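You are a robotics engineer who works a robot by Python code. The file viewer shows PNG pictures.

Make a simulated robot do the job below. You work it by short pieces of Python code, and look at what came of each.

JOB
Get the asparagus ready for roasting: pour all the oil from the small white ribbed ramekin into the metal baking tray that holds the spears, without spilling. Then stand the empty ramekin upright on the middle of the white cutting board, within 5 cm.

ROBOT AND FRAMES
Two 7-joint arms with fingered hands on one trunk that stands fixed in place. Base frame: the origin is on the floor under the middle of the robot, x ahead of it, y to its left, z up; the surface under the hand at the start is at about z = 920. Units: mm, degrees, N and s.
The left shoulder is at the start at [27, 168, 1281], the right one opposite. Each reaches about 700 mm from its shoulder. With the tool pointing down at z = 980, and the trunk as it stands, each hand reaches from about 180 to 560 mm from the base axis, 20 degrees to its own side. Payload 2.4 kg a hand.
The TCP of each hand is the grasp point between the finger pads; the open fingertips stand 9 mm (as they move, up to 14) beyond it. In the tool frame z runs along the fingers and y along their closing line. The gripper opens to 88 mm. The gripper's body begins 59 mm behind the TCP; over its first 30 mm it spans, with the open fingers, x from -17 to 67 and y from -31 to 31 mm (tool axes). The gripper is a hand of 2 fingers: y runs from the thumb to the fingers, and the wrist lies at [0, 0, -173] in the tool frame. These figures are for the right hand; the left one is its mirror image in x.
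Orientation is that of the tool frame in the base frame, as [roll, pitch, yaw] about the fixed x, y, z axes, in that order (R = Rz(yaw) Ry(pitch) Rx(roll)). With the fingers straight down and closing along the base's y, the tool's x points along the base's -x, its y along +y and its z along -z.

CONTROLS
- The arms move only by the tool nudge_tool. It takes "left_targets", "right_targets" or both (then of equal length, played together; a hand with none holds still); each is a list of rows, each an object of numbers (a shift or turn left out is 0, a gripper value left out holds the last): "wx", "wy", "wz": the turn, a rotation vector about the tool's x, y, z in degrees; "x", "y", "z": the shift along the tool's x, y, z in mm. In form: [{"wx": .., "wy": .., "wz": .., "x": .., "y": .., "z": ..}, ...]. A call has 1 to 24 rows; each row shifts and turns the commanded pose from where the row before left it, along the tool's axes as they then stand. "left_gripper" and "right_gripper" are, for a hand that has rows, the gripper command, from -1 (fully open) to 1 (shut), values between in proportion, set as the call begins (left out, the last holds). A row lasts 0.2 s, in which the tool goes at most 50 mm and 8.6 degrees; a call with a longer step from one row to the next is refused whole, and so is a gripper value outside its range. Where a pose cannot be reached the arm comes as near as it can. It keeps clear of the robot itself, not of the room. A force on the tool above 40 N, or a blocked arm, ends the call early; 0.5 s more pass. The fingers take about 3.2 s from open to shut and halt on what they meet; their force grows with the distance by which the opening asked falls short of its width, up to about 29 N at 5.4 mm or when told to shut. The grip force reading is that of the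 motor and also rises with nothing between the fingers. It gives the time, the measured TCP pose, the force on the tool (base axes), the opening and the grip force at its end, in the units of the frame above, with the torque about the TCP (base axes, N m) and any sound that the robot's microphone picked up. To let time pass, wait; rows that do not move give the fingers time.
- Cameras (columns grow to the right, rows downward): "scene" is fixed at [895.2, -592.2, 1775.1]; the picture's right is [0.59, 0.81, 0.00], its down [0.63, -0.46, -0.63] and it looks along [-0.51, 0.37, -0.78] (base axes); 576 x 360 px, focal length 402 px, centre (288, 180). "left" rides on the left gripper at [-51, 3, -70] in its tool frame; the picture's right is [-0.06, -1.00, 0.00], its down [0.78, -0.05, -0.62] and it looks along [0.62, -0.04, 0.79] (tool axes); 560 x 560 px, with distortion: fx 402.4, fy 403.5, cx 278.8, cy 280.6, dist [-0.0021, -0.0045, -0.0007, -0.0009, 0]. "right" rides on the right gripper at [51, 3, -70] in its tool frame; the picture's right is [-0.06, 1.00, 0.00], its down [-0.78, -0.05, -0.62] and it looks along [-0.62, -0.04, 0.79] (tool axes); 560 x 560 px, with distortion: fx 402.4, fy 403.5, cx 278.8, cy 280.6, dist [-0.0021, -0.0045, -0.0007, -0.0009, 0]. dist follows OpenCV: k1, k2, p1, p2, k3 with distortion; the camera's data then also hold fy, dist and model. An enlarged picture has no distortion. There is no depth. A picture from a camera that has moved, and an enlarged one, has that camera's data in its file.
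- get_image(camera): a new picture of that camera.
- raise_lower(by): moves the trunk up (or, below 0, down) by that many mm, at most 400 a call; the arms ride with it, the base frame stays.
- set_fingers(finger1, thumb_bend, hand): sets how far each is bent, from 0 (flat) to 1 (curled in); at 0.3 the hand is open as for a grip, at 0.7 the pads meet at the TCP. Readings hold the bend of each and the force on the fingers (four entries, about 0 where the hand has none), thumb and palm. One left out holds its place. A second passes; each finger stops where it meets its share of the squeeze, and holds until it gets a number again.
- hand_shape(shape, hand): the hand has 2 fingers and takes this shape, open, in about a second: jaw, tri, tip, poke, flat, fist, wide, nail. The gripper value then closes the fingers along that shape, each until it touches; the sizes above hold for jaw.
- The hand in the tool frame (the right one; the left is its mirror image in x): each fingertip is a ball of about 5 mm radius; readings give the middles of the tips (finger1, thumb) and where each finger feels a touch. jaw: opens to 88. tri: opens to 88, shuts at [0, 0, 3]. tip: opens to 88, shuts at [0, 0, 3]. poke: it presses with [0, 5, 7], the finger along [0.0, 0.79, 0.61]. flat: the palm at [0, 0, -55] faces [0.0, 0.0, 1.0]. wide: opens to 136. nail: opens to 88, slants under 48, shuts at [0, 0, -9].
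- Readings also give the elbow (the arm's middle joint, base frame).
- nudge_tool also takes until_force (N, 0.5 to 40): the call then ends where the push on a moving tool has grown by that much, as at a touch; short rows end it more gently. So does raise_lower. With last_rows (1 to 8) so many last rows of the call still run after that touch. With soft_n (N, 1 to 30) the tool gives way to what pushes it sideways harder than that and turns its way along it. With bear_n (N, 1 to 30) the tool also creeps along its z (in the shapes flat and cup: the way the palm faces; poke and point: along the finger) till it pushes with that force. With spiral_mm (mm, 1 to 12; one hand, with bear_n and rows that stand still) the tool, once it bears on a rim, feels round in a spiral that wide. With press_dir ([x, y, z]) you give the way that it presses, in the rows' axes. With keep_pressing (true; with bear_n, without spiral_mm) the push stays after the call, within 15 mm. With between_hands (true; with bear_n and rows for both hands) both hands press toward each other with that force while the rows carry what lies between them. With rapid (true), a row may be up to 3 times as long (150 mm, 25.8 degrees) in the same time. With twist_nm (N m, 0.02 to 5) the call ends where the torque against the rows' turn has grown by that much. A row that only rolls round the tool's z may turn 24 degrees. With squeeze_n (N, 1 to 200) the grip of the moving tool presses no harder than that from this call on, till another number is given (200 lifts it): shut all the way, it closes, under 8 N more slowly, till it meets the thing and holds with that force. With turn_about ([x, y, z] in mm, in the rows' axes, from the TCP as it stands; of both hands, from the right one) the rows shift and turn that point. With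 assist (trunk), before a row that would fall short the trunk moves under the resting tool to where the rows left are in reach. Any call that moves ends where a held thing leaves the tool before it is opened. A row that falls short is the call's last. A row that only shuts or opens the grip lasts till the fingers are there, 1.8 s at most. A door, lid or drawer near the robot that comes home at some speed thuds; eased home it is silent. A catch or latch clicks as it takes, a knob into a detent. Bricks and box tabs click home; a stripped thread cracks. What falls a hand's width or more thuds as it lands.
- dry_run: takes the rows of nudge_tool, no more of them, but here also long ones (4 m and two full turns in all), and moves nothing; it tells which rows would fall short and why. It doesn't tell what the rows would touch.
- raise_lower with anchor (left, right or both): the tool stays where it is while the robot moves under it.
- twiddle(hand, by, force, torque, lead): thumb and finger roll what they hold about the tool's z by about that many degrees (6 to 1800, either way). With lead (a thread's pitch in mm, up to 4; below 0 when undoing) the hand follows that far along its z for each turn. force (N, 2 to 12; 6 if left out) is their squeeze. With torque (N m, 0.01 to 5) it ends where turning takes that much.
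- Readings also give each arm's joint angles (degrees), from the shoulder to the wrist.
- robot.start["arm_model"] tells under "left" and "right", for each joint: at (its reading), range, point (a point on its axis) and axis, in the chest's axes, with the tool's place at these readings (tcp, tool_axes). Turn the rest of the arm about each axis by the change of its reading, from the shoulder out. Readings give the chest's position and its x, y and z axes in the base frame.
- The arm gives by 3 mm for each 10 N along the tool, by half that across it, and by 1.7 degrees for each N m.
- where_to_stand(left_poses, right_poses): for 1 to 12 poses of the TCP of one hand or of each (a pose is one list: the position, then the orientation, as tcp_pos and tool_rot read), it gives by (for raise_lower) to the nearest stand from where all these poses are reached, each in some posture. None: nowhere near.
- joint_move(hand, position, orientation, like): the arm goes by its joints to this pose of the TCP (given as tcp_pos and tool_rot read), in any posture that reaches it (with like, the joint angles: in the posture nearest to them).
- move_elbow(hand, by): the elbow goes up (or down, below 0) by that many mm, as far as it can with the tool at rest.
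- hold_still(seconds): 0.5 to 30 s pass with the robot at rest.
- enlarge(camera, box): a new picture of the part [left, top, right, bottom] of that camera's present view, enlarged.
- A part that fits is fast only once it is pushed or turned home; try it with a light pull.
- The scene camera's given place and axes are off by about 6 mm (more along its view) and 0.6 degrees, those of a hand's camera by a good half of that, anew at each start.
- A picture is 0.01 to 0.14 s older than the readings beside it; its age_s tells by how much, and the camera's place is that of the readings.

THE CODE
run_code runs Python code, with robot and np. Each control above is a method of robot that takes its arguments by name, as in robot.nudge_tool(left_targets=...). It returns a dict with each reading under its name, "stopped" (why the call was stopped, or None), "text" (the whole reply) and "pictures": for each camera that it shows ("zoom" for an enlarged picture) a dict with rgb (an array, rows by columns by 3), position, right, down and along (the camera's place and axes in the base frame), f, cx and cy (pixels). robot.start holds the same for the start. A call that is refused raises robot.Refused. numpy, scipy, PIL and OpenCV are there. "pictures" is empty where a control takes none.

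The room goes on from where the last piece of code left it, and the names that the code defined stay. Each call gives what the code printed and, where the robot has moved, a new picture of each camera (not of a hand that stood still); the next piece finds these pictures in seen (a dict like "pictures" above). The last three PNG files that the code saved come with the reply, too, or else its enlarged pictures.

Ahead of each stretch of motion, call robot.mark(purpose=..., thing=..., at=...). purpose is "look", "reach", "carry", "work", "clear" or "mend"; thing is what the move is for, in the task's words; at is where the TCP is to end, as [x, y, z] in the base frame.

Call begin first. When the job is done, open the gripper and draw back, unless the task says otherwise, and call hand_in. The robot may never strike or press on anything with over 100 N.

Request:
begin()

```text
The code runs in /workdir/runs/start0.
t: 0.0
left_tcp_pos: [357.8, -2.6, 1293.1]
left_tool_rot: [179.9, -0.2, -180.0]
left_force: [-0.4, 0.5, -0.3]
left_torque: [0.01, 0.01, 0.01]
left_width: 87.8
left_grip_force: 0.1
left_shape: jaw
left_bend: [0.3, 0.3]
left_finger forces: [0.0, 0.0, 0.1, 0.0, 0.1, 0.0]
left_fingertips: [[-0.5, 49.1, 3.5], [-0.3, -50.6, 3.0]]
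left_joint angles: [105.5, 14.9, -68.2, 87.9, -76.3, 115.2, -11.3]
left_elbow: [285.7, 209.8, 1356.6]
right_tcp_pos: [270.7, -349.5, 1238.7]
right_tool_rot: [-179.9, 0.1, -180.0]
right_force: [-0.3, -0.2, 0.1]
right_torque: [-0.03, 0.04, 0.0]
right_width: 87.8
right_grip_force: 0.0
right_shape: jaw
right_bend: [0.3, 0.3]
right_finger forces: [0.0, 0.1, 0.1, 0.0, 0.1, 0.1]
right_fingertips: [[0.3, 48.9, 4.2], [-0.2, -48.9, 3.1]]
right_joint angles: [5.7, 96.5, 20.7, 114.4, -73.1, 109.5, 118.2]
right_elbow: [46.7, -433.9, 1323.3]
trunk travel left (down, up): [-510.0, 340.0]
chest position: [9.8, -2.6, 1280.7]
chest axes: [[0.9995, 0.0004, -0.0303], [-0.0004, 1.0, 0.0015], [0.0303, -0.0015, 0.9995]]
at 0 s; pictures: scene, right, left
```

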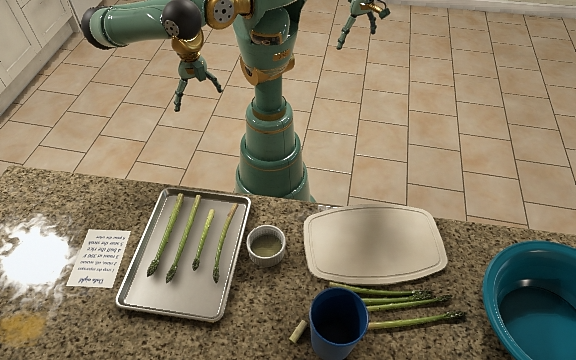

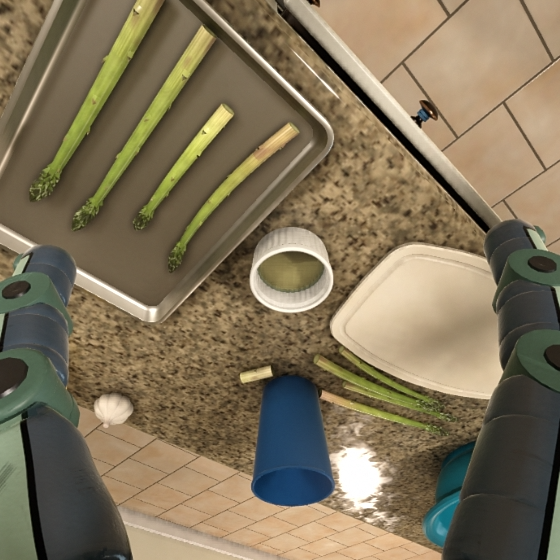

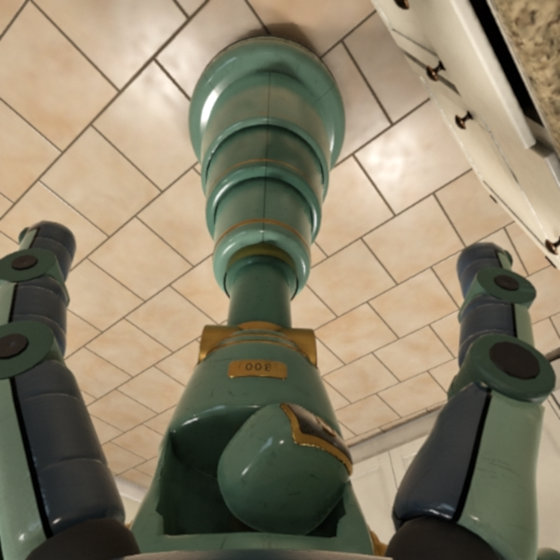

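```python
import json
from PIL import Image
s=robot.start
print(s.keys())
for k,p in s['pictures'].items():
    print(k,{a:(b if a!='rgb' else b.shape) for a,b in p.items()})
print(json.dumps(s['arm_model'],default=lambda o:np.array(o).tolist()))
z1=robot.enlarge(camera='scene',box=[226,205,306,285])
z2=robot.enlarge(camera='right',box=[230,210,350,330])
z3=robot.enlarge(camera='scene',box=[50,215,150,305])
for z in (z1,z2,z3):
    print({a:(b if a!='rgb' else b.shape) for a,b in z['pictures']['zoom'].items()})
```

```text
dict_keys(['stopped', 'text', 't', 'left_tcp_pos', 'left_tool_rot', 'left_force', 'left_torque', 'left_width', 'left_grip_force', 'left_shape', 'left_bend', 'left_finger forces', 'left_fingertips', 'left_joint angles', 'left_elbow', 'right_tcp_pos', 'right_tool_rot', 'right_force', 'right_torque', 'right_width', 'right_grip_force', 'right_shape', 'right_bend', 'right_finger forces', 'right_fingertips', 'right_joint angles', 'right_elbow', 'trunk travel left (down, up)', 'chest position', 'chest axes', 'pictures', 'arm_model'])
scene {'position': array([ 895.2, -592.2, 1775.1]), 'right': array([0.5895, 0.8078, 0.    ]), 'down': array([ 0.6282, -0.4584, -0.6287]), 'along': array([-0.5079,  0.3706, -0.7776]), 'f': 402.3, 'cx': 288.0, 'cy': 180.0, 'age_s': 0.122, 'rgb': (360, 576, 3)}
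right {'position': array([ 219.4, -347.8, 1309.1]), 'right': array([0.0597, 0.9982, 0.0023]), 'down': array([ 0.7849, -0.0483,  0.6177]), 'along': array([ 0.6168, -0.0351, -0.7864]), 'f': 402.4, 'cx': 278.8, 'cy': 280.6, 'fy': 403.5, 'dist': array([-0.0021, -0.0045, -0.0007, -0.0009,  0.    ]), 'model': 'radial', 'age_s': 0.119, 'rgb': (560, 560, 3)}
left {'position': array([ 408.6,    1.8, 1362.9]), 'right': array([ 6.100e-02, -9.981e-01,  2.000e-04]), 'down': array([-0.7832, -0.0477,  0.62  ]), 'along': array([-0.6188, -0.0381, -0.7846]), 'f': 402.4, 'cx': 278.8, 'cy': 280.6, 'fy': 403.5, 'dist': array([-0.0021, -0.0045, -0.0007, -0.0009,  0.    ]), 'model': 'radial', 'age_s': 0.107, 'rgb': (560, 560, 3)}
{"left": {"at": [105.46, 14.95, -68.19, 87.91, -76.25, 115.18, -11.33], "range": [[-66.0, 170.0], [-23.0, 147.0], [-147.0, 147.0], [2.0, 144.0], [-164.0, 164.0], [-115.0, 115.0], [-172.0, 172.0]], "point": [[16.4, 105.7, 0.2], [16.4, 169.8, 0.1], [91.9, 190.7, 21.1], [271.6, 215.0, 81.9], [310.2, 152.2, 123.2], [338.1, 1.7, 196.7], [339.8, 1.6, 141.7]], "axis": [[0.0, -1.0, 0.0015], [-0.2693, 0.0015, 0.9631], [-0.9305, -0.2583, -0.2598], [0.3423, -0.3603, -0.8678], [-0.1644, 0.8864, -0.4328], [0.9799, 0.1969, 0.031], [-0.032, 0.0021, 0.9995]], "slides": [false, false, false, false, false, false, false], "tcp": [343.6, 1.4, 23.7], "tool_axes": [[-0.9995, -0.0004, -0.032], [-0.0003, 1.0, -0.0021], [0.032, -0.0021, -0.9995]]}, "right": {"at": [5.71, 96.48, 20.72, 114.36, -73.13, 109.46, 118.16], "range": [[-66.0, 170.0], [-23.0, 147.0], [-147.0, 147.0], [2.0, 144.0], [-164.0, 164.0], [-115.0, 115.0], [-172.0, 172.0]], "point": [[16.4, -101.8, 0.5], [16.4, -165.9, 0.6], [15.5, -246.4, 9.8], [37.9, -433.4, 43.6], [113.2, -422.1, 80.1], [252.3, -346.3, 141.0], [254.1, -346.4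, 86.0]], "axis": [[0.0, -1.0, 0.0015], [-0.9948, -0.0001, -0.1022], [-0.0116, -0.9934, 0.1138], [-0.447, 0.1069, 0.8881], [0.8196, 0.4467, 0.3587], [-0.4726, 0.8811, -0.0173], [0.0322, -0.0023, -0.9995]], "slides": [false, false, false, false, false, false, false], "tcp": [257.9, -346.7, -32.0], "tool_axes": [[-0.9995, -0.0012, -0.0322], [-0.0012, 1.0, -0.0024], [0.0322, -0.0023, -0.9995]]}}
{'position': array([ 895.2, -592.2, 1775.1]), 'right': array([0.5895, 0.8078, 0.    ]), 'down': array([ 0.6282, -0.4584, -0.6287]), 'along': array([-0.5079,  0.3706, -0.7776]), 'f': 1810.5, 'cx': 387.0, 'cy': -112.5, 'age_s': 0.122, 'rgb': (360, 576, 3)}
{'position': array([ 219.4, -347.8, 1309.1]), 'right': array([0.0597, 0.9982, 0.0023]), 'down': array([ 0.7849, -0.0483,  0.6177]), 'along': array([ 0.6168, -0.0351, -0.7864]), 'f': 1877.7, 'cx': 227.4, 'cy': 329.0, 'age_s': 0.119, 'rgb': (560, 560, 3)}
{'position': array([ 895.2, -592.2, 1775.1]), 'right': array([0.5895, 0.8078, 0.    ]), 'down': array([ 0.6282, -0.4584, -0.6287]), 'along': array([-0.5079,  0.3706, -0.7776]), 'f': 1609.3, 'cx': 1040.0, 'cy': -140.0, 'age_s': 0.122, 'rgb': (360, 576, 3)}
at 0 s; pictures: 002_zoom.png, 003_zoom.png, 004_zoom.png
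```

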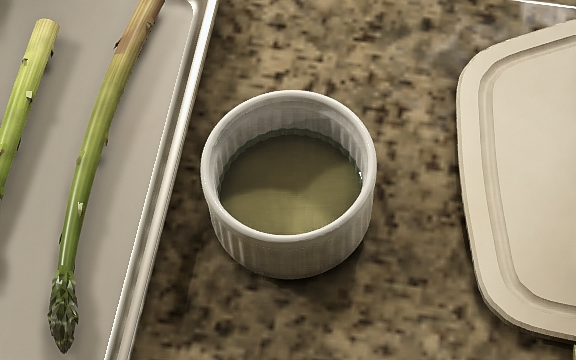

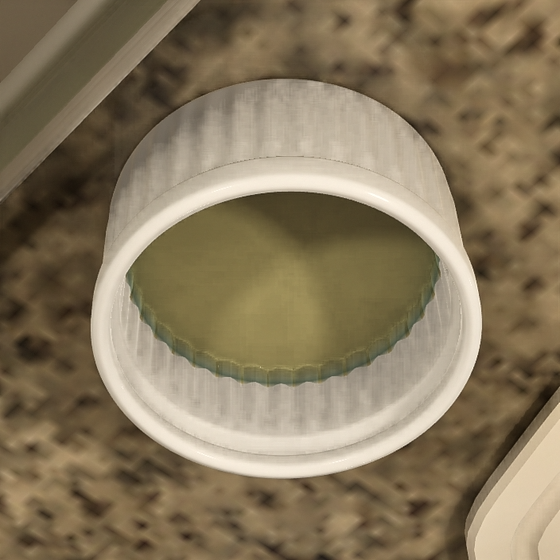

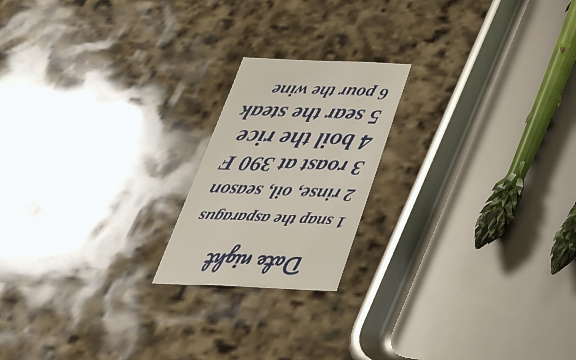

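```python
import cv2
from scipy.optimize import least_squares
from scipy.spatial.transform import Rotation as Rot
np.set_printoptions(precision=2,suppress=True)
def ray(p,u,v):
    fy=p.get('fy',p['f'])
    if 'dist' in p:
        K=np.array([[p['f'],0,p['cx']],[0,fy,p['cy']],[0,0,1]])
        x,y=cv2.undistortPoints(np.array([[[u,v]]],float),K,np.array(p['dist']))[0,0]
    else:
        x,y=(u-p['cx'])/p['f'],(v-p['cy'])/fy
    d=x*p['right']+y*p['down']+p['along']
    return np.array(p['position'],float),d/np.linalg.norm(d)
def onz(p,u,v,z):
    o,d=ray(p,u,v); return o+d*(z-o[2])/d[2]
def proj(p,X):
    X=np.atleast_2d(X)-p['position']
    z=X@p['along']
    return np.c_[p['cx']+p['f']*(X@p['right'])/z,p['cy']+p.get('fy',p['f'])*(X@p['down'])/z]
def tri(*obs):
    A=np.zeros((3,3));b=np.zeros(3);rs=[]
    for p,u,v in obs:
        o,d=ray(p,u,v);M=np.eye(3)-np.outer(d,d);A+=M;b+=M@o;rs.append((M,o))
    X=np.linalg.solve(A,b)
    return X,[round(float(np.linalg.norm(M@(X-o))),1) for M,o in rs]
S0=s['pictures']['scene'];R0=s['pictures']['right']
Z1=z1['pictures']['zoom'];Z2=z2['pictures']['zoom']
def fitc(P):
    A=np.c_[2*P[:,:2],np.ones(len(P))];b=(P[:,:2]**2).sum(1)
    c=np.linalg.lstsq(A,b,rcond=None)[0];r=np.sqrt(c[2]+c[0]**2+c[1]**2)
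    return c[:2],round(r,2),round(np.std(np.linalg.norm(P[:,:2]-c[:2],axis=1)),2)
rimS=[(201,167),(289,90),(377,165),(288,242)]
rimR=[(91,318),(288,478),(482,318),(288,170)]
for z in (950,960,965,970,975,980):
    print(z,fitc(np.array([onz(Z1,*q,z) for q in rimS])),fitc(np.array([onz(Z2,*q,z) for q in rimR])))
print('tips')
for a,b in [((216,283),(171,271)),((195,271),(135,229)),((167,283),(74,229)),((148,277),(31,199)),((234,206),(294,128)),((211,210),(227,109)),((198,196),(208,32)),((292,340),(241,378)),((304,322),(271,371)),((466,316),(447,432))]:
    print(tri((S0,*a),(R0,*b)))
z4=robot.enlarge(camera='scene',box=[100,175,270,335])
z5=robot.enlarge(camera='scene',box=[285,190,475,360])
z6=robot.enlarge(camera='right',box=[0,0,345,345])
```

```text
950 (array([ 475.86, -349.46]), np.float64(45.62), np.float64(0.25)) (array([ 503.46, -349.63]), np.float64(47.61), np.float64(0.03))
960 (array([ 480.94, -352.4 ]), np.float64(45.07), np.float64(0.25)) (array([ 495.55, -349.58]), np.float64(46.29), np.float64(0.03))
965 (array([ 483.49, -353.87]), np.float64(44.79), np.float64(0.25)) (array([ 491.6 , -349.56]), np.float64(45.63), np.float64(0.03))
970 (array([ 486.03, -355.34]), np.float64(44.52), np.float64(0.25)) (array([ 487.64, -349.53]), np.float64(44.96), np.float64(0.02))
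975 (array([ 488.57, -356.81]), np.float64(44.24), np.float64(0.24)) (array([ 483.69, -349.51]), np.float64(44.3), np.float64(0.02))
980 (array([ 491.11, -358.28]), np.float64(43.96), np.float64(0.24)) (array([ 479.73, -349.48]), np.float64(43.64), np.float64(0.02))
tips
(array([ 490.88, -491.86,  933.84]), [3.2, 3.2])
(array([ 435.14, -517.39,  930.96]), [1.4, 1.4])
(array([ 427.92, -581.08,  936.17]), [2.3, 2.3])
(array([ 390.31, -609.83,  937.79]), [1.7, 1.7])
(array([ 335.59, -346.71,  935.18]), [6.9, 6.9])
(array([ 314.93, -403.03,  938.71]), [5.1, 5.1])
(array([ 256.65, -409.31,  938.75]), [4.5, 4.5])
(array([ 689.18, -430.97,  934.9 ]), [0.7, 0.7])
(array([ 674.89, -387.55,  935.44]), [2.3, 2.3])
(array([865.32, -98.31, 926.79]), [2.5, 2.5])
at 0 s; pictures: 005_zoom.png, 006_zoom.png, 007_zoom.png
```

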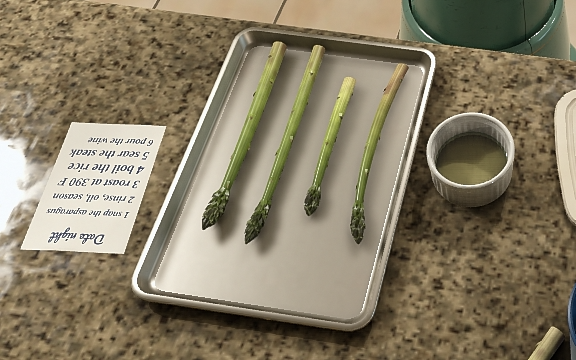

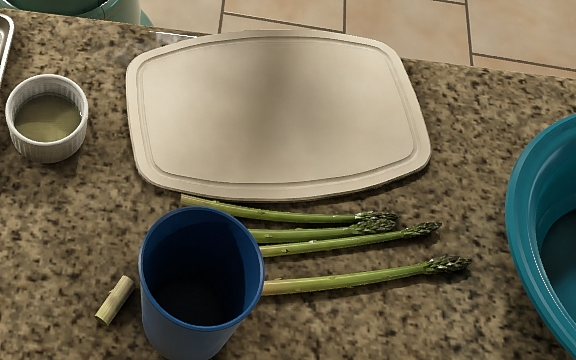

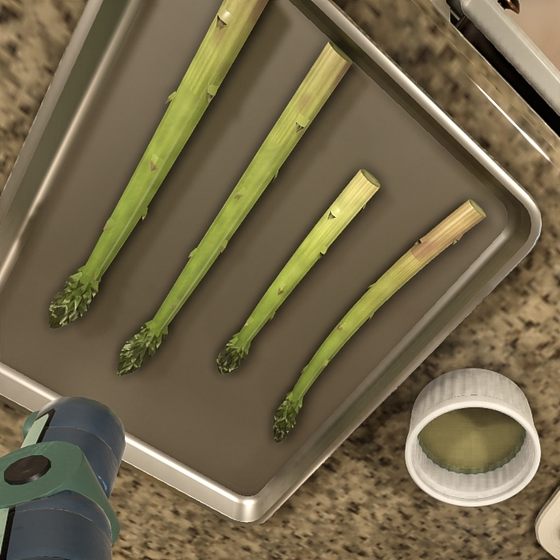

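```python
Z4=z4['pictures']['zoom'];Z5=z5['pictures']['zoom'];Z6=z6['pictures']['zoom']
print('tray corners z945',[onz(Z4,*q,945) for q in [(238,27),(440,47),(368,335),(127,292)]])
print('tray corner tri',tri((Z4,433,52),(Z6,541,225)),tri((Z4,363,328),(Z6,252,523)))
print('board',[onz(Z5,*q,930) for q in [(131,58),(395,46),(429,166),(139,178),(265,29),(287,203)]])
for z in (1040,1060,1080,1100):
    print('cup',z,fitc(np.array([onz(Z5,*q,z) for q in [(138,268),(200,207),(264,268),(200,331)]])),fitc(np.array([onz(R0,*q,z) for q in [(251,487),(334,487),(292,506),(292,465)]])))
# ramekin lower outline
for z in (920,925,930):
    print(z,'bottom near edge',onz(Z2,285,79,z),onz(Z1,292,279,z))
def topview(p,z,x0=150,x1=900,y0=-800,y1=150,sc=1.0):
    xs=np.arange(x1,x0,-1/sc);ys=np.arange(y1,y0,-1/sc)
    Y,X=np.meshgrid(ys,xs)
    uv=proj(p,np.c_[X.ravel(),Y.ravel(),np.full(X.size,z)]).astype(np.float32)
    im=cv2.remap(p['rgb'],uv[:,0].reshape(X.shape),uv[:,1].reshape(X.shape),cv2.INTER_CUBIC).copy()
    for x in range(int(np.ceil(x0/100))*100,x1,100):
        r=int((x1-x)*sc);cv2.line(im,(0,r),(im.shape[1],r),(255,255,0),1);cv2.putText(im,str(x),(2,r-2),0,0.45,(255,255,0),1)
    for y in range(int(np.ceil(y0/100))*100,y1,100):
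        c=int((y1-y)*sc);cv2.line(im,(c,0),(c,im.shape[0]),(255,255,0),1);cv2.putText(im,str(y),(c+2,12),0,0.45,(255,255,0),1)
    return im
Image.fromarray(topview(S0,935)).save('top.png')
z7=robot.enlarge(camera='scene',box=[140,20,260,120])
z8=robot.enlarge(camera='scene',box=[320,0,400,60])
```

```text
tray corners z945 [array([ 178.93, -475.2 ,  945.  ]), array([ 341.75, -301.25,  945.  ]), array([ 578.83, -533.25,  945.  ]), array([ 409.72, -696.39,  945.  ])]
tray corner tri (array([ 344.19, -308.55,  946.33]), [3.4, 3.4]) (array([ 568.87, -530.  ,  937.07]), [3.5, 3.5])
board [array([ 467.26, -224.43,  930.  ]), array([640.26,  41.83, 930.  ]), array([768.28, -49.32, 930.  ]), array([ 594.18, -311.73,  930.  ]), array([530.02, -66.79, 930.  ]), array([ 708.35, -203.52,  930.  ])]
cup 1040 (array([ 730.68, -355.97]), np.float64(54.78), np.float64(0.1)) (array([ 804.03, -362.39]), np.float64(60.62), np.float64(1.39))
cup 1060 (array([ 735.16, -362.4 ]), np.float64(53.29), np.float64(0.1)) (array([ 760.58, -361.3 ]), np.float64(56.11), np.float64(1.29))
cup 1080 (array([ 739.63, -368.83]), np.float64(51.8), np.float64(0.09)) (array([ 717.13, -360.22]), np.float64(51.61), np.float64(1.18))
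cup 1100 (array([ 744.11, -375.25]), np.float64(50.3), np.float64(0.09)) (array([ 673.68, -359.13]), np.float64(47.1), np.float64(1.08))
920 bottom near edge [ 449.72 -346.93  920.  ] [ 517.99 -377.77  920.  ]
925 bottom near edge [ 446.76 -346.94  925.  ] [ 520.2  -379.02  925.  ]
930 bottom near edge [ 443.8  -346.95  930.  ] [ 522.4  -380.28  930.  ]
at 0 s; pictures: top.png
```

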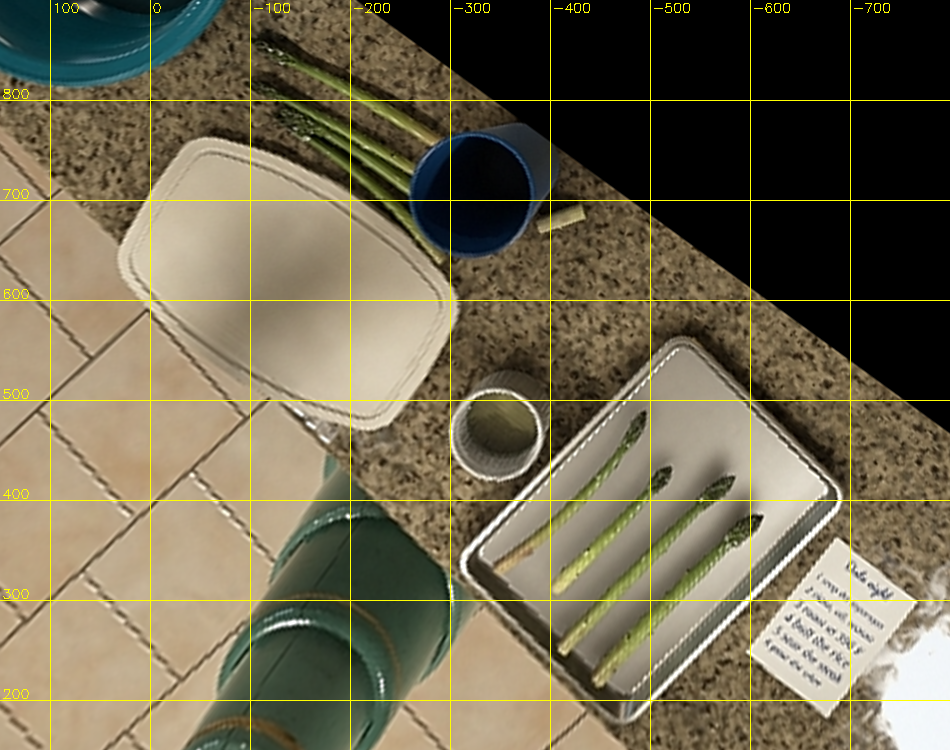

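```python
Image.fromarray(np.vstack([z7['pictures']['zoom']['rgb'],z8['pictures']['zoom']['rgb']])).save('hands.png')
def circ(c,r,z,n=120):
    t=np.linspace(0,2*np.pi,n);return np.c_[c[0]+r*np.cos(t),c[1]+r*np.sin(t),np.full(n,z)]
def draw(p,curves,sc=1):
    im=cv2.resize(p['rgb'],None,fx=sc,fy=sc,interpolation=cv2.INTER_CUBIC).copy()
    for C,col in curves:
        uv=proj(p,C)*sc
        for q in uv: cv2.circle(im,(int(round(q[0])),int(round(q[1]))),1,col,-1)
    return im
c=(486.8,-349.5)
im=draw(Z2,[(circ(c,44.8,971),(255,0,0)),(circ(c,43,960),(0,255,0)),(circ(c,41,926),(0,0,255)),(circ(c,39,942),(255,255,0))],sc=1.6)
Image.fromarray(im).save('fit.png')
c=(486.5,-355.6)
im=draw(Z1,[(circ(c,44.5,971),(255,0,0)),(circ(c,43,960),(0,255,0)),(circ(c,41,926),(0,0,255)),(circ(c,39,942),(255,255,0))],sc=2)
Image.fromarray(im).save('fit2.png')
```

```text
at 0 s; pictures: hands.png, fit.png, fit2.png
```

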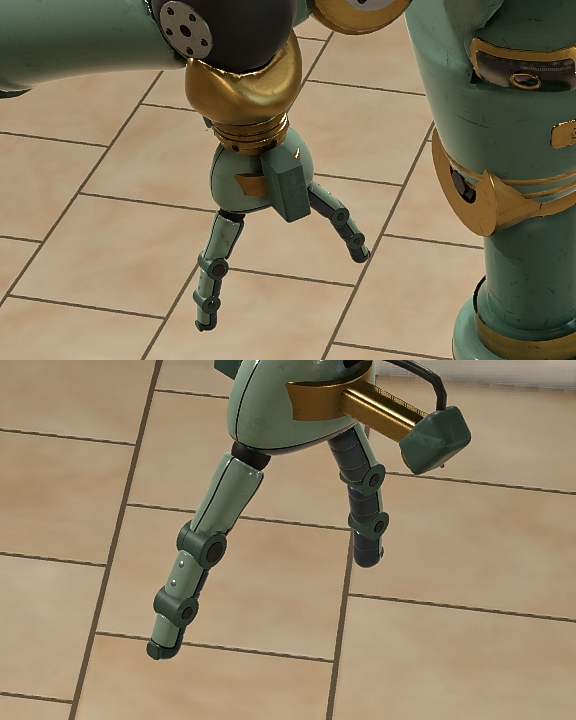

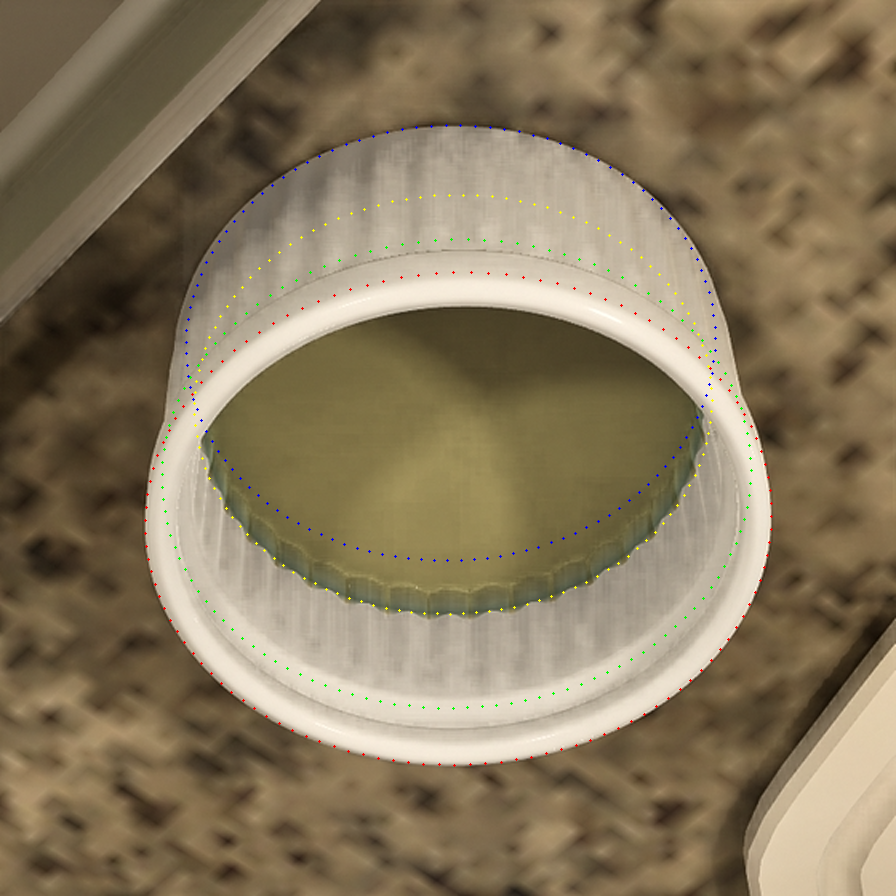

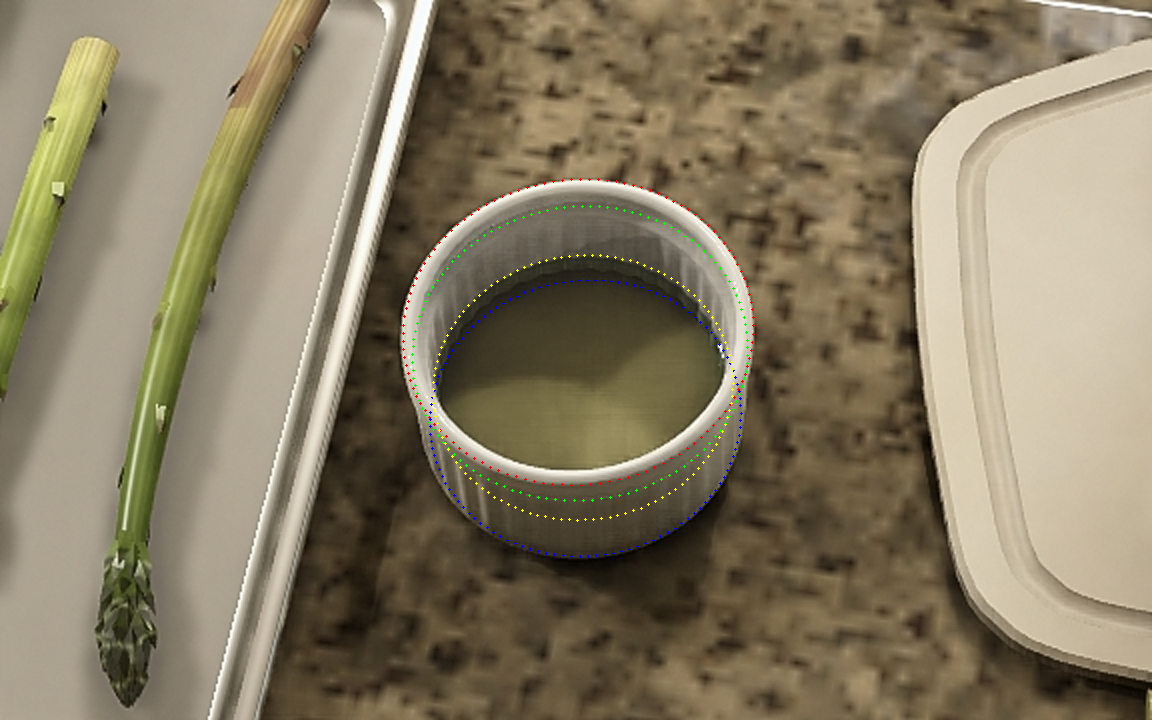

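```python
AM=s['arm_model']['right']
q0=np.array(AM['at']);RNG=np.array(AM['range']);PT=np.array(AM['point']);AX=np.array(AM['axis']);AX/=np.linalg.norm(AX,axis=1)[:,None]
CP=np.array(s['chest position']);CA=np.array(s['chest axes']).T
def rod(a,t):
    K=np.array([[0,-a[2],a[1]],[a[2],0,-a[0]],[-a[1],a[0],0]]);return np.eye(3)+np.sin(t)*K+(1-np.cos(t))*K@K
def fk(q,cp=None,ca=None,full=False):
    cp=CP if cp is None else cp; ca=CA if ca is None else ca
    R=np.eye(3);t=np.zeros(3);pts=[]
    for i in range(7):
        pts.append(cp+ca@(R@PT[i]+t))
        Ri=rod(AX[i],np.radians(q[i]-q0[i]));t=R@(PT[i]-Ri@PT[i])+t;R=R@Ri
    p=cp+ca@(R@np.array(AM['tcp'])+t);Rt=ca@R@np.array(AM['tool_axes']).T
    return (p,Rt,pts) if full else (p,Rt)
print(fk(q0,full=True))
mid=RNG.mean(1);half=(RNG[:,1]-RNG[:,0])/2
def ik(p,R,qi,cp=None,w=0.02):
    def f(q):
        a,b=fk(q,cp)
        return np.r_[a-p,200*Rot.from_matrix(b@R.T).as_rotvec(),w*(q-qi),0.6*((q-mid)/half)**5]
    r=least_squares(f,np.clip(qi,RNG[:,0]+.1,RNG[:,1]-.1),bounds=(RNG[:,0],RNG[:,1]),max_nfev=60)
    return r.x,np.linalg.norm(r.fun[:6])
def Rz(a): return rod([0,0,1],np.radians(a))
def Rg(az,th):
    h=Rz(az)@[1,0,0];t=np.radians(th);Z=np.array([0,0,1.])
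    z=np.cos(t)*h-np.sin(t)*Z;x=np.sin(t)*h+np.cos(t)*Z
    return np.c_[x,np.cross(z,x),z]
def pourpose(az,th,phi,al,lip,hrim=22,Rr=44):
    p=Rz(az+phi)@[1,0,0];a=np.cross([0,0,1],p);T=rod(a,np.radians(al))
    return np.array(lip)-T@(Rr*p+np.array([0,0,hrim])),T@Rg(az,th)
def eul(R): return Rot.from_matrix(R).as_euler('xyz',degrees=True)
qs=np.array([20,40,0,90,-40,20,-20.])
for th in (25,35):
  for az in (-10,-25,-45):
    q,e=ik(np.array([487,-351,951]),Rg(az,th),qs);print('grasp',th,az,q,round(e,1),fk(q,full=True)[2][3])
  for az in (0,15,30):
    q,e=ik(np.array([618,-135,960]),Rg(az,th),qs);print('place',th,az,q,round(e,1),fk(q,full=True)[2][3])
  for az,phi in ((-45,45),(-60,45),(-75,45),(-90,30),(-20,-45)):
    q,e=ik(np.array([487,-351,951]),Rg(-25,th),qs)
    print('pour',th,az,phi)
    for al in (0,30,60,90,120):
        p,R=pourpose(az,th,phi,al,[385,-500,np.interp(al,[0,40,90,120],[1020,995,980,980])])
        q,e=ik(p,R,q);print('   ',al,q.round(0),round(e,1),'elb',fk(q,full=True)[2][3].round(0),'wr',(p-173*R[:,2]).round(0),'cam',(p+R@[60,0,-70]).round(0))
```

```text
.],
       [-0.,  1., -0.],
       [-0., -0., -1.]]), [array([  26.25, -104.39, 1280.55]), array([  26.28, -168.49, 1280.55]), array([  25.69, -249.01, 1289.66]), array([  49.18, -436.05, 1322.48]), array([ 125.54, -424.77, 1356.7 ]), array([ 266.38, -349.01, 1413.47]), array([ 266.52, -349.03, 1358.44])])
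grasp 25 -10 [   8.94   26.42    1.82   82.05 -164.     26.45  -79.03] 0.0 [  84.6  -289.56 1044.32]
grasp 25 -25 [  44.08  -23.     77.05   83.27 -164.     35.29 -165.01] 0.5 [ 206.03  -87.43 1093.53]
grasp 25 -45 [  81.19   38.42 -135.42   77.69 -164.     68.39   48.97] 0.1 [ 242.98 -321.3  1220.96]
place 25 0 [  52.51  -22.87   64.76   43.65 -164.     17.42 -172.  ] 5.3 [ 234.55  -86.23 1126.56]
place 25 15 [  47.92   15.29  -44.31   42.11 -140.5    11.58  -88.59] 0.0 [ 232.26 -221.16 1111.26]
place 25 30 [  53.31   10.59  -29.4    23.32  -79.02   27.43 -171.06] 0.3 [ 251.76 -204.81 1133.24]
pour 25 -45 45
    0 [  53.  -12.   99.  103. -164.   53. -169.] 6.2 elb [ 234. -141. 1107.] wr [ 230. -389. 1071.] cam [ 314. -473. 1082.]
    30 [  39.  -13.   88.  104. -164.   48. -172.] 82.3 elb [ 190. -134. 1067.] wr [ 276. -389. 1123.] cam [ 355. -473. 1090.]
    60 [  19.   55.  -12.   87. -164.  100.  -70.] 0.0 elb [ 101. -387. 1137.] wr [ 352. -389. 1149.] cam [ 403. -473. 1081.]
    90 [  51.   47.  -43.   54. -164.  110.  -89.] 0.0 elb [ 190. -354. 1167.] wr [ 436. -389. 1135.] cam [ 447. -473. 1051.]
    120 [  68.   28.  -70.   12. -163.  103. -110.] 30.1 elb [ 259. -274. 1188.] wr [ 507. -389. 1089.] cam [ 474. -473. 1010.]
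pour 25 -60 45
    0 [  61.  -18.  105.  103. -164.   33. -172.] 9.3 elb [ 253. -112. 1141.] wr [ 264. -353. 1071.] cam [ 323. -456. 1082.]
    30 [  49.  -21.   96.  103. -164.   27. -172.] 97.5 elb [ 217.  -97. 1100.] wr [ 309. -365. 1123.] cam [ 363. -466. 1090.]
    60 [  34.  -18.   85.  104. -164.   33. -172.] 190.2 elb [ 171. -109. 1058.] wr [ 382. -384. 1149.] cam [ 410. -479. 1081.]
    90 [  63.   38.  -47.   28. -164.  108.  -84.] 0.1 elb [ 234. -317. 1189.] wr [ 463. -406. 1135.] cam [ 452. -490. 1051.]
    120 [  69.   30.  -63.   12. -163.  110. -105.] 58.0 elb [ 258. -282. 1196.] wr [ 531. -424. 1089.] cam [ 478. -497. 1010.]
pour 25 -75 45
    0 [  68.  -20.  108.   97. -164.   10. -172.] 7.3 elb [ 263.  -99. 1168.] wr [ 306. -327. 1071.] cam [ 337. -441. 1082.]
    30 [  61.  -23.  105.   95. -164.    2. -172.] 102.7 elb [ 247.  -87. 1144.] wr [ 346. -350. 1123.] cam [ 372. -461. 1090.]
    60 [  57.  -23.  102.   89. -164.   -7. -172.] 202.9 elb [ 236.  -87. 1127.] wr [ 412. -387. 1149.] cam [ 414. -486. 1081.]
    90 [  63.   16.  121.    2. -164.  -92. -172.] 280.6 elb [ 243. -264. 1147.] wr [ 485. -430. 1135.] cam [ 452. -508. 1051.]
    120 [  73.   23.  147.    2. -154. -115. -172.] 351.5 elb [ 251. -286. 1182.] wr [ 546. -465. 1089.] cam [ 476. -521. 1010.]
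pour 25 -90 30
    0 [  73.  -20.  110.   85. -163.  -15. -172.] 0.0 elb [ 273. -102. 1188.] wr [ 363. -305. 1071.] cam [ 363. -424. 1082.]
    30 [  79.  -17.  118.   80. -164.  -24. -172.] 92.8 elb [ 283. -114. 1209.] wr [ 388. -348. 1135.] cam [ 384. -460. 1093.]
    60 [  71.   20.  134.    2. -164.  -88. -172.] 165.7 elb [ 251. -279. 1175.] wr [ 430. -421. 1170.] cam [ 409. -504. 1087.]
    90 [  78.   27.  147.    2. -151. -106. -172.] 231.5 elb [ 249. -304. 1203.] wr [ 478. -505. 1160.] cam [ 432. -544. 1057.]
    120 [  78.   38.  147.    2. -117. -115. -172.] 277.5 elb [ 221. -345. 1211.] wr [ 520. -577. 1110.] cam [ 448. -570. 1016.]
pour 25 -20 -45
    0 [  30.   -7.   75.  102. -152.   69. -155.] 0.0 elb [ 160. -164. 1044.] wr [ 219. -406. 1071.] cam [ 331. -447. 1082.]
    30 [  30.    5.   67.   97. -163.   93. -123.] 0.0 elb [ 165. -219. 1052.] wr [ 239. -448. 1123.] cam [ 348. -484. 1090.]
    60 [  35.   23.   60.   75. -156.  109.  -99.] 0.0 elb [ 169. -296. 1087.] wr [ 271. -517. 1149.] cam [ 368. -528. 1081.]
    90 [  57.   50.   43.   12. -149.  102.  -92.] 4.7 elb [ 170. -387. 1205.] wr [ 306. -593. 1135.] cam [ 387. -568. 1051.]
    120 [  52.   51.   37.   12. -129.  110.  -70.] 67.6 elb [ 161. -390. 1198.] wr [ 336. -657. 1089.] cam [ 398. -592. 1010.]
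grasp 35 -10 [  14.98   42.27  -17.92   83.2  -162.4    35.59  -57.12] 0.0 [  99.53 -344.05 1086.45]
grasp 35 -25 [  92.95   43.06 -147.     83.13 -164.     44.13   41.38] 16.3 [ 234.63 -342.06 1262.47]
grasp 35 -45 [  69.26   47.83 -106.51   79.3  -164.     65.17   26.34] 0.1 [ 209.39 -351.11 1196.99]
place 35 0 [  60.7    16.89  -76.92   44.15 -164.     29.55  -26.62] 0.1 [ 258.23 -221.3  1149.14]
place 35 15 [  55.62   17.7   -59.33   41.49 -134.81   20.99  -79.15] 0.0 [ 248.87 -228.09 1136.47]
place 35 30 [  58.15   12.85  -46.48   24.72  -88.96   28.5  -145.9 ] 0.2 [ 260.44 -209.09 1148.71]
pour 35 -45 45
    0 [ -25.   63.   13.  103. -164.   53.  -21.] 17.2 elb [  -2. -412. 1163.] wr [ 241. -400. 1097.] cam [ 325. -484. 1087.]
    30 [  -0.   67.   -6.   98. -152.   80.  -41.] 0.0 elb [  50. -416. 1172.] wr [ 299. -400. 1140.] cam [ 367. -484. 1090.]
    60 [  34.   58.  -29.   77. -153.  105.  -66.] 0.0 elb [ 129. -391. 1162.] wr [ 380. -400. 1153.] cam [ 413. -484. 1075.]
    90 [  64.   38.  -57.   28. -160.  107.  -91.] 0.1 elb [ 233. -318. 1188.] wr [ 462. -400. 1124.] cam [ 452. -484. 1040.]
    120 [  67.   28.  -74.   12. -162.  108. -110.] 51.1 elb [ 258. -272. 1183.] wr [ 524. -400. 1066.] cam [ 473. -484.  998.]
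pour 35 -60 45
    0 [  99.   79. -140.  104. -164.   67.   36.] 0.0 elb [  99. -430. 1268.] wr [ 272. -366. 1097.] cam [ 331. -469. 1087.]
    30 [ 100.   74. -131.   94. -129.   72.   -4.] 0.0 elb [ 121. -423. 1276.] wr [ 328. -381. 1140.] cam [ 371. -480. 1090.]
    60 [  93.   60. -123.   67. -105.   87.  -38.] 0.0 elb [ 183. -390. 1268.] wr [ 406. -402. 1153.] cam [ 416. -492. 1075.]
    90 [  77.   32. -124.   12.  -94.  101.  -81.] 19.1 elb [ 255. -294. 1204.] wr [ 486. -423. 1124.] cam [ 454. -502. 1040.]
    120 [  74.   29. -129.   12. -101.  111. -101.] 79.3 elb [ 257. -281. 1191.] wr [ 545. -439. 1066.] cam [ 475. -507.  998.]
pour 35 -75 45
    0 [  97.   68. -139.   99. -149.   77.   45.] 0.0 elb [ 144. -413. 1271.] wr [ 310. -341. 1097.] cam [ 341. -456. 1087.]
    30 [  97.   67. -128.   87. -120.   79.    6.] 0.0 elb [ 152. -409. 1275.] wr [ 360. -370. 1140.] cam [ 377. -477. 1090.]
    60 [  88.   53. -119.   54.  -97.   93.  -33.] 0.0 elb [ 205. -371. 1257.] wr [ 431. -411. 1153.] cam [ 418. -500. 1075.]
    90 [  78.   34. -125.   12.  -86.  106.  -72.] 40.7 elb [ 253. -301. 1210.] wr [ 502. -452. 1124.] cam [ 451. -520. 1040.]
    120 [  77.   31. -142.   12.  -80.  115.  -94.] 104.9 elb [ 254. -292. 1199.] wr [ 555. -483. 1066.] cam [ 470. -530.  998.]
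pour 35 -90 30
    0 [  94.   57. -136.   88. -132.   84.   50.] 0.0 elb [ 191. -385. 1268.] wr [ 363. -320. 1097.] cam [ 363. -439. 1087.]
    30 [  94.   62. -123.   78. -107.   80.   15.] 0.0 elb [ 175. -396. 1272.] wr [ 393. -373. 1151.] cam [ 384. -476. 1091.]
    60 [  84.   50. -110.   37.  -83.   94.  -28.] 0.0 elb [ 216. -360. 1246.] wr [ 438. -450. 1172.] cam [ 408. -517. 1078.]
    90 [  81.   42. -118.   12.  -64.  108.  -55.] 60.9 elb [ 236. -333. 1226.] wr [ 485. -531. 1147.] cam [ 429. -553. 1044.]
    120 [  84.   44. -147.   17.  -35.  115.  -67.] 136.9 elb [ 227. -345. 1231.] wr [ 521. -595. 1086.] cam [ 440. -572. 1002.]
pour 35 -20 -45
    0 [ 115.   95. -147.  103. -164.   26.   -8.] 21.2 elb [  27. -439. 1256.] wr [ 233. -412. 1097.] cam [ 345. -452. 1087.]
    30 [ 111.   92. -139.   92.  -86.   23.  -64.] 0.1 elb [  40. -439. 1263.] wr [ 258. -464. 1140.] cam [ 362. -490. 1090.]
    60 [  92.   80. -123.   63.  -29.   53.  -97.] 0.0 elb [  95. -431. 1266.] wr [ 292. -538. 1153.] cam [ 382. -532. 1075.]
    90 [  68.   58. -115.   12.   -2.   96.  -95.] 27.2 elb [ 172. -386. 1206.] wr [ 327. -612. 1124.] cam [ 399. -568. 1040.]
    120 [  61.   60. -103.   12.    6.  106.  -75.] 89.0 elb [ 160. -389. 1194.] wr [ 353. -668. 1066.] cam [ 408. -587.  998.]
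at 0 s; pictures: none, as the robot has not moved
```

```python
def pose(r): return np.array(r['right_tcp_pos']),Rot.from_euler('xyz',r['right_tool_rot'],degrees=True).as_matrix()
def totoolplane(pic,r,u,v,x=0):
    p,R=pose(r);o,d=ray(pic,u,v);o=R.T@(o-p);d=R.T@d
    return o+d*(x-o[0])/d[0]
for q in [(510,221),(486,245),(492,275),(497,300),(490,350),(478,400),(470,440),(445,545),(50,245),(76,268),(68,310),(68,370),(80,420),(100,480),(125,555)]:
    print(q,totoolplane(R0,s,*q))
qs=np.array([15,40,-15,85,20,-35,110.])
for th in (25,30):
  for az in (-10,-20,-30):
    q,e=ik(np.array([487,-351,951]),Rg(az,th),qs,w=.05);print('grasp',th,az,q.round(0),round(e,1),fk(q,full=True)[2][3])
  for az in (-10,0,10):
    q,e=ik(np.array([618,-135,960]),Rg(az,th),qs,w=.05);print('place',th,az,q.round(0),round(e,1),fk(q,full=True)[2][3])
  for az0,az1,phi in ((-20,-20,45),(-20,25,45),(0,0,45),(-20,40,45)):
    q=qs
    print('pour',th,az0,az1,phi)
    for al in (0,30,60,90,120):
        p,R=pourpose(az0+(az1-az0)*al/120,th,phi,al,[385,-505,np.interp(al,[0,40,90,120],[1020,1000,980,980])])
        q,e=ik(p,R,q,w=.05);print('   ',al,q.round(0),round(e,1),'elb',fk(q,full=True)[2][3].round(0),'wr',(p-173*R[:,2]).round(0),'cam',(p+R@[60,0,-70]).round(0))
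```

```text
(510, 221) [ 0.   54.19 13.54]
(486, 245) [ 0.   44.67  4.01]
(492, 275) [ 0.   41.55 -6.65]
(497, 300) [  0.    39.37 -14.12]
(490, 350) [  0.    33.17 -26.08]
(478, 400) [  0.    27.64 -35.38]
(470, 440) [  0.    24.22 -41.5 ]
(445, 545) [  0.    16.98 -53.7 ]
(50, 245) [  0.   -58.02  13.82]
(76, 268) [  0.   -47.23   3.28]
(68, 310) [  0.  -43.1 -11.1]
(68, 370) [ -0.   -36.71 -26.45]
(80, 420) [  0.   -30.88 -36.12]
(100, 480) [ -0.   -24.69 -45.17]
(125, 555) [  0.  -18.8 -53.8]
grasp 25 -10 [  9.  32.  -5.  82.  11. -25. 114.] 0.0 [  83.82 -308.73 1054.97]
grasp 25 -20 [ 10.  22.   2.  83.  -7. -32. 121.] 0.1 [  90.37 -269.76 1036.63]
grasp 25 -30 [ 12.  17.   2.  83. -23. -39. 134.] 0.1 [ 101.53 -246.56 1031.34]
place 25 -10 [ 44.   1. -22.  42. -36. -28. 149.] 0.4 [ 226.16 -160.79 1096.57]
place 25 0 [ 41.   2. -15.  45. -14. -21. 118.] 0.2 [ 218.64 -170.09 1088.58]
place 25 10 [ 44.  10. -30.  44.  18. -16. 100.] 0.2 [ 224.25 -203.39 1097.66]
pour 25 -20 -20 45
    0 [-29.  52.  24.  91.  37. -16. 112.] 0.1 elb [ -32. -388. 1131.] wr [ 198. -470. 1071.] cam [ 309. -511. 1082.]
    30 [-29.  65.  20.  97.  31. -46. 114.] 0.0 elb [  -4. -418. 1178.] wr [ 240. -450. 1127.] cam [ 346. -493. 1094.]
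    60 [  3.  66.  -5.  93.  27. -79.  96.] 0.1 elb [  57. -414. 1169.] wr [ 308. -419. 1152.] cam [ 390. -473. 1084.]
    90 [  32.   54.  -27.   77.    8. -100.   75.] 0.1 elb [ 134. -379. 1146.] wr [ 384. -383. 1135.] cam [ 430. -454. 1051.]
    120 [  50.   39.  -45.   47.   -9. -105.   58.] 0.1 elb [ 206. -323. 1148.] wr [ 448. -353. 1089.] cam [ 454. -443. 1010.]
pour 25 -20 25 45
    0 [-29.  52.  24.  91.  37. -16. 112.] 0.1 elb [ -32. -388. 1131.] wr [ 198. -470. 1071.] cam [ 309. -511. 1082.]
    30 [-38.  72.  23.  91.  47. -31. 100.] 0.1 elb [  -0. -429. 1209.] wr [ 232. -480. 1127.] cam [ 345. -501. 1094.]
    60 [-47.  95.  17.  91.  45. -41.  99.] 0.0 elb [  66. -437. 1280.] wr [ 281. -455. 1152.] cam [ 377. -473. 1084.]
    90 [-60. 113.  16.  92.  36. -54. 101.] 0.0 elb [ 139. -414. 1312.] wr [ 317. -404. 1135.] cam [ 394. -438. 1051.]
    120 [-66. 137.   0.  95.  32. -66. 111.] 9.4 elb [ 220. -353. 1331.] wr [ 322. -353. 1089.] cam [ 390. -412. 1010.]
pour 25 0 0 45
    0 [ -2.  36.  44.  71.  82. -54.  27.] 0.2 elb [  35. -345. 1074.] wr [ 197. -536. 1071.] cam [ 316. -536. 1082.]
    30 [ -5.  42.  37.  85.  50. -59.  44.] 0.1 elb [  27. -360. 1088.] wr [ 230. -503. 1127.] cam [ 344. -507. 1094.]
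    60 [  0.  48.  21.  92.  23. -72.  54.] 0.0 elb [  48. -375. 1105.] wr [ 283. -450. 1152.] cam [ 379. -473. 1084.]
    90 [ 15.  48.  -2.  88.  -1. -87.  51.] 0.1 elb [  94. -368. 1109.] wr [ 343. -390. 1135.] cam [ 410. -442. 1051.]
    120 [ 28.  42. -22.  74. -24. -96.  43.] 0.0 elb [ 142. -342. 1106.] wr [ 393. -341. 1089.] cam [ 429. -423. 1010.]
pour 25 -20 40 45
    0 [-29.  52.  24.  91.  37. -16. 112.] 0.1 elb [ -32. -388. 1131.] wr [ 198. -470. 1071.] cam [ 309. -511. 1082.]
    30 [-41.  75.  23.  89.  54. -26.  93.] 0.1 elb [   4. -432. 1219.] wr [ 231. -490. 1127.] cam [ 344. -504. 1094.]
    60 [-46.  92.  18.  89.  49. -35.  87.] 0.0 elb [  58. -438. 1274.] wr [ 275. -469. 1152.] cam [ 373. -475. 1084.]
    90 [-57. 106.  17.  93.  28. -47.  92.] 0.1 elb [ 110. -426. 1301.] wr [ 298. -419. 1135.] cam [ 381. -438. 1051.]
    120 [-66. 121.   8.  98.   7. -66. 102.] 0.1 elb [ 168. -399. 1309.] wr [ 285. -374. 1089.] cam [ 366. -414. 1010.]
grasp 30 -10 [ 11.  35.  -8.  83.  14. -31. 115.] 0.0 [  89.82 -320.66 1064.52]
grasp 30 -20 [ 12.  27.  -3.  84.  -2. -39. 123.] 0.1 [  95.53 -287.9  1046.44]
grasp 30 -30 [ 14.  21.  -2.  84. -16. -45. 134.] 0.1 [ 106.37 -265.03 1039.45]
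place 30 -10 [ 45.   1. -23.  42. -25. -33. 140.] 0.3 [ 231.43 -163.01 1102.38]
place 30 0 [ 43.   4. -21.  45.  -6. -27. 117.] 0.2 [ 225.77 -178.55 1096.26]
place 30 10 [ 45.  10. -30.  45.  21. -23.  97.] 0.2 [ 229.2  -202.74 1103.04]
pour 30 -20 -20 45
    0 [-28.  52.  25.  91.  44. -23. 105.] 0.1 elb [ -28. -390. 1132.] wr [ 204. -472. 1084.] cam [ 316. -513. 1085.]
    30 [-24.  66.  17.  96.  35. -52. 111.] 0.1 elb [   6. -420. 1179.] wr [ 252. -450. 1136.] cam [ 354. -496. 1094.]
    60 [ 10.  63.  -8.  90.  25. -85.  93.] 0.1 elb [  72. -408. 1160.] wr [ 323. -417. 1154.] cam [ 397. -475. 1081.]
    90 [  36.   51.  -30.   71.    6. -103.   74.] 0.1 elb [ 148. -370. 1145.] wr [ 399. -382. 1130.] cam [ 435. -458. 1046.]
    120 [  54.   34.  -48.   35.  -11. -104.   59.] 0.2 elb [ 224. -304. 1153.] wr [ 459. -354. 1078.] cam [ 457. -448. 1004.]
pour 30 -20 25 45
    0 [-28.  52.  25.  91.  44. -23. 105.] 0.1 elb [ -28. -390. 1132.] wr [ 204. -472. 1084.] cam [ 316. -513. 1085.]
    30 [-31.  71.  20.  91.  49. -39.  96.] 0.0 elb [   6. -428. 1202.] wr [ 244. -477. 1136.] cam [ 353. -502. 1094.]
    60 [-50. 100.  17.  90.  48. -44. 103.] 0.1 elb [  85. -433. 1293.] wr [ 294. -448. 1154.] cam [ 385. -473. 1081.]
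    90 [-63. 118.  16.  90.  40. -57. 104.] 0.0 elb [ 159. -403. 1315.] wr [ 328. -395. 1130.] cam [ 400. -438. 1046.]
    120 [-66. 138.   0.  96.  35. -69. 110.] 19.5 elb [ 224. -348. 1332.] wr [ 330. -346. 1078.] cam [ 395. -414. 1004.]
pour 30 0 0 45
    0 [ -4.  40.  41.  72.  79. -54.  34.] 0.2 elb [  30. -355. 1083.] wr [ 204. -536. 1084.] cam [ 323. -536. 1085.]
    30 [ -6.  46.  32.  85.  48. -60.  52.] 0.1 elb [  27. -373. 1101.] wr [ 241. -499. 1136.] cam [ 352. -507. 1094.]
    60 [  2.  52.  14.  90.  22. -76.  60.] 0.1 elb [  55. -385. 1119.] wr [ 297. -444. 1154.] cam [ 386. -473. 1081.]
    90 [ 19.  49.  -9.  85.  -2. -91.  55.] 0.1 elb [ 105. -370. 1117.] wr [ 356. -384. 1130.] cam [ 416. -444. 1046.]
    120 [ 32.  42. -28.  69. -24. -99.  46.] 0.1 elb [ 154. -340. 1112.] wr [ 403. -338. 1078.] cam [ 433. -427. 1004.]
pour 30 -20 40 45
    0 [-28.  52.  25.  91.  44. -23. 105.] 0.1 elb [ -28. -390. 1132.] wr [ 204. -472. 1084.] cam [ 316. -513. 1085.]
    30 [-33.  73.  20.  89.  55. -36.  89.] 0.1 elb [   9. -430. 1209.] wr [ 242. -487. 1136.] cam [ 352. -504. 1094.]
    60 [-48.  98.  16.  89.  49. -39.  93.] 0.1 elb [  76. -436. 1288.] wr [ 287. -460. 1154.] cam [ 381. -473. 1081.]
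    90 [-59. 111.  15.  93.  29. -51.  98.] 0.0 elb [ 131. -418. 1309.] wr [ 308. -408. 1130.] cam [ 387. -437. 1046.]
    120 [-66. 130.   0.  99.  13. -69. 111.] 8.0 elb [ 198. -375. 1321.] wr [ 291. -365. 1078.] cam [ 371. -414. 1004.]
at 0 s; pictures: none, as the robot has not moved
```

```python
TH=20;AZ=-12
RG=Rg(AZ,TH);G=np.array([486.7,-351,947])
PRE=G-90*RG[:,2]+[0,0,42]
qp,e=ik(PRE,RG,np.array([0,50,-15,100,20,-35,110.]),w=.05);print(PRE,eul(RG),qp,e,fk(qp,full=True)[2][3])
qg,e=ik(G,RG,qp,w=.05);print(qg,e,fk(qg,full=True)[2][3])
for t in np.linspace(0,1,11):
    p,R,pts=fk(q0+(qp-q0)*t,full=True)
    print(round(t,1),p.round(0),'z',R[:,2],'tips',(p+R@[0,75,-12]).round(0),(p+R@[0,-75,-12]).round(0),'elb',pts[3].round(0))
P=[list(PRE)+list(eul(RG)),list(G)+list(eul(RG)),[618,-135,957]+list(eul(Rg(5,TH)))]
for al in (0,60,120):
    p,R=pourpose(-12,TH,45,al,[385,-505,np.interp(al,[0,40,90,120],[1020,1000,980,980])]);P.append(list(p)+list(eul(R)))
print(robot.where_to_stand(right_poses=[[float(a) for a in b] for b in P])['text'])
```

```text
[ 403.98 -333.42 1019.78] [180. -70. -12.] [-12.7   30.43   9.03 115.35   3.78 -36.33 119.88] 0.04776827095545003 [  -4.29 -309.19 1050.05]
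[  8.02  26.44  -0.67  80.05   2.07 -19.01 115.96] 0.06387233074580233 [  80.85 -288.56 1042.92]
0.0 [ 267. -349. 1240.] z [ 0. -0. -1.] tips [ 267. -274. 1252.] [ 267. -424. 1252.] elb [  49. -436. 1322.]
0.1 [ 292. -301. 1218.] z [ 0.11  0.34 -0.93] tips [ 288. -235. 1254.] [ 293. -376. 1203.] elb [  52. -439. 1290.]
0.2 [ 314. -258. 1215.] z [ 0.21  0.64 -0.74] tips [ 308. -208. 1273.] [ 315. -323. 1176.] elb [  53. -438. 1258.]
0.3 [ 336. -229. 1228.] z [ 0.32  0.83 -0.46] tips [ 330. -202. 1298.] [ 335. -276. 1168.] elb [  51. -433. 1225.]
0.4 [ 360. -221. 1245.] z [ 0.45  0.88 -0.15] tips [ 355. -219. 1320.] [ 354. -244. 1172.] elb [  48. -425. 1194.]
0.5 [ 385. -233. 1255.] z [0.61 0.79 0.12] tips [ 379. -256. 1327.] [ 375. -229. 1180.] elb [  43. -414. 1164.]
0.6 [ 408. -261. 1249.] z [0.76 0.58 0.29] tips [ 401. -305. 1311.] [ 396. -232. 1180.] elb [  36. -398. 1136.]
0.7 [ 425. -296. 1220.] z [0.89 0.32 0.32] tips [ 416. -355. 1267.] [ 413. -245. 1165.] elb [  27. -380. 1110.]
0.8 [ 433. -326. 1167.] z [0.98 0.06 0.19] tips [ 418. -394. 1199.] [ 423. -260. 1131.] elb [  18. -359. 1087.]
0.9 [ 426. -341. 1097.] z [ 0.99 -0.12 -0.04] tips [ 406. -412. 1114.] [ 423. -267. 1082.] elb [   7. -335. 1067.]
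1.0 [ 404. -333. 1020.] z [ 0.92 -0.2  -0.34] tips [ 377. -404. 1024.] [ 409. -258. 1024.] elb [  -4. -309. 1050.]
by: -200.0
at 0 s; pictures: scene
```

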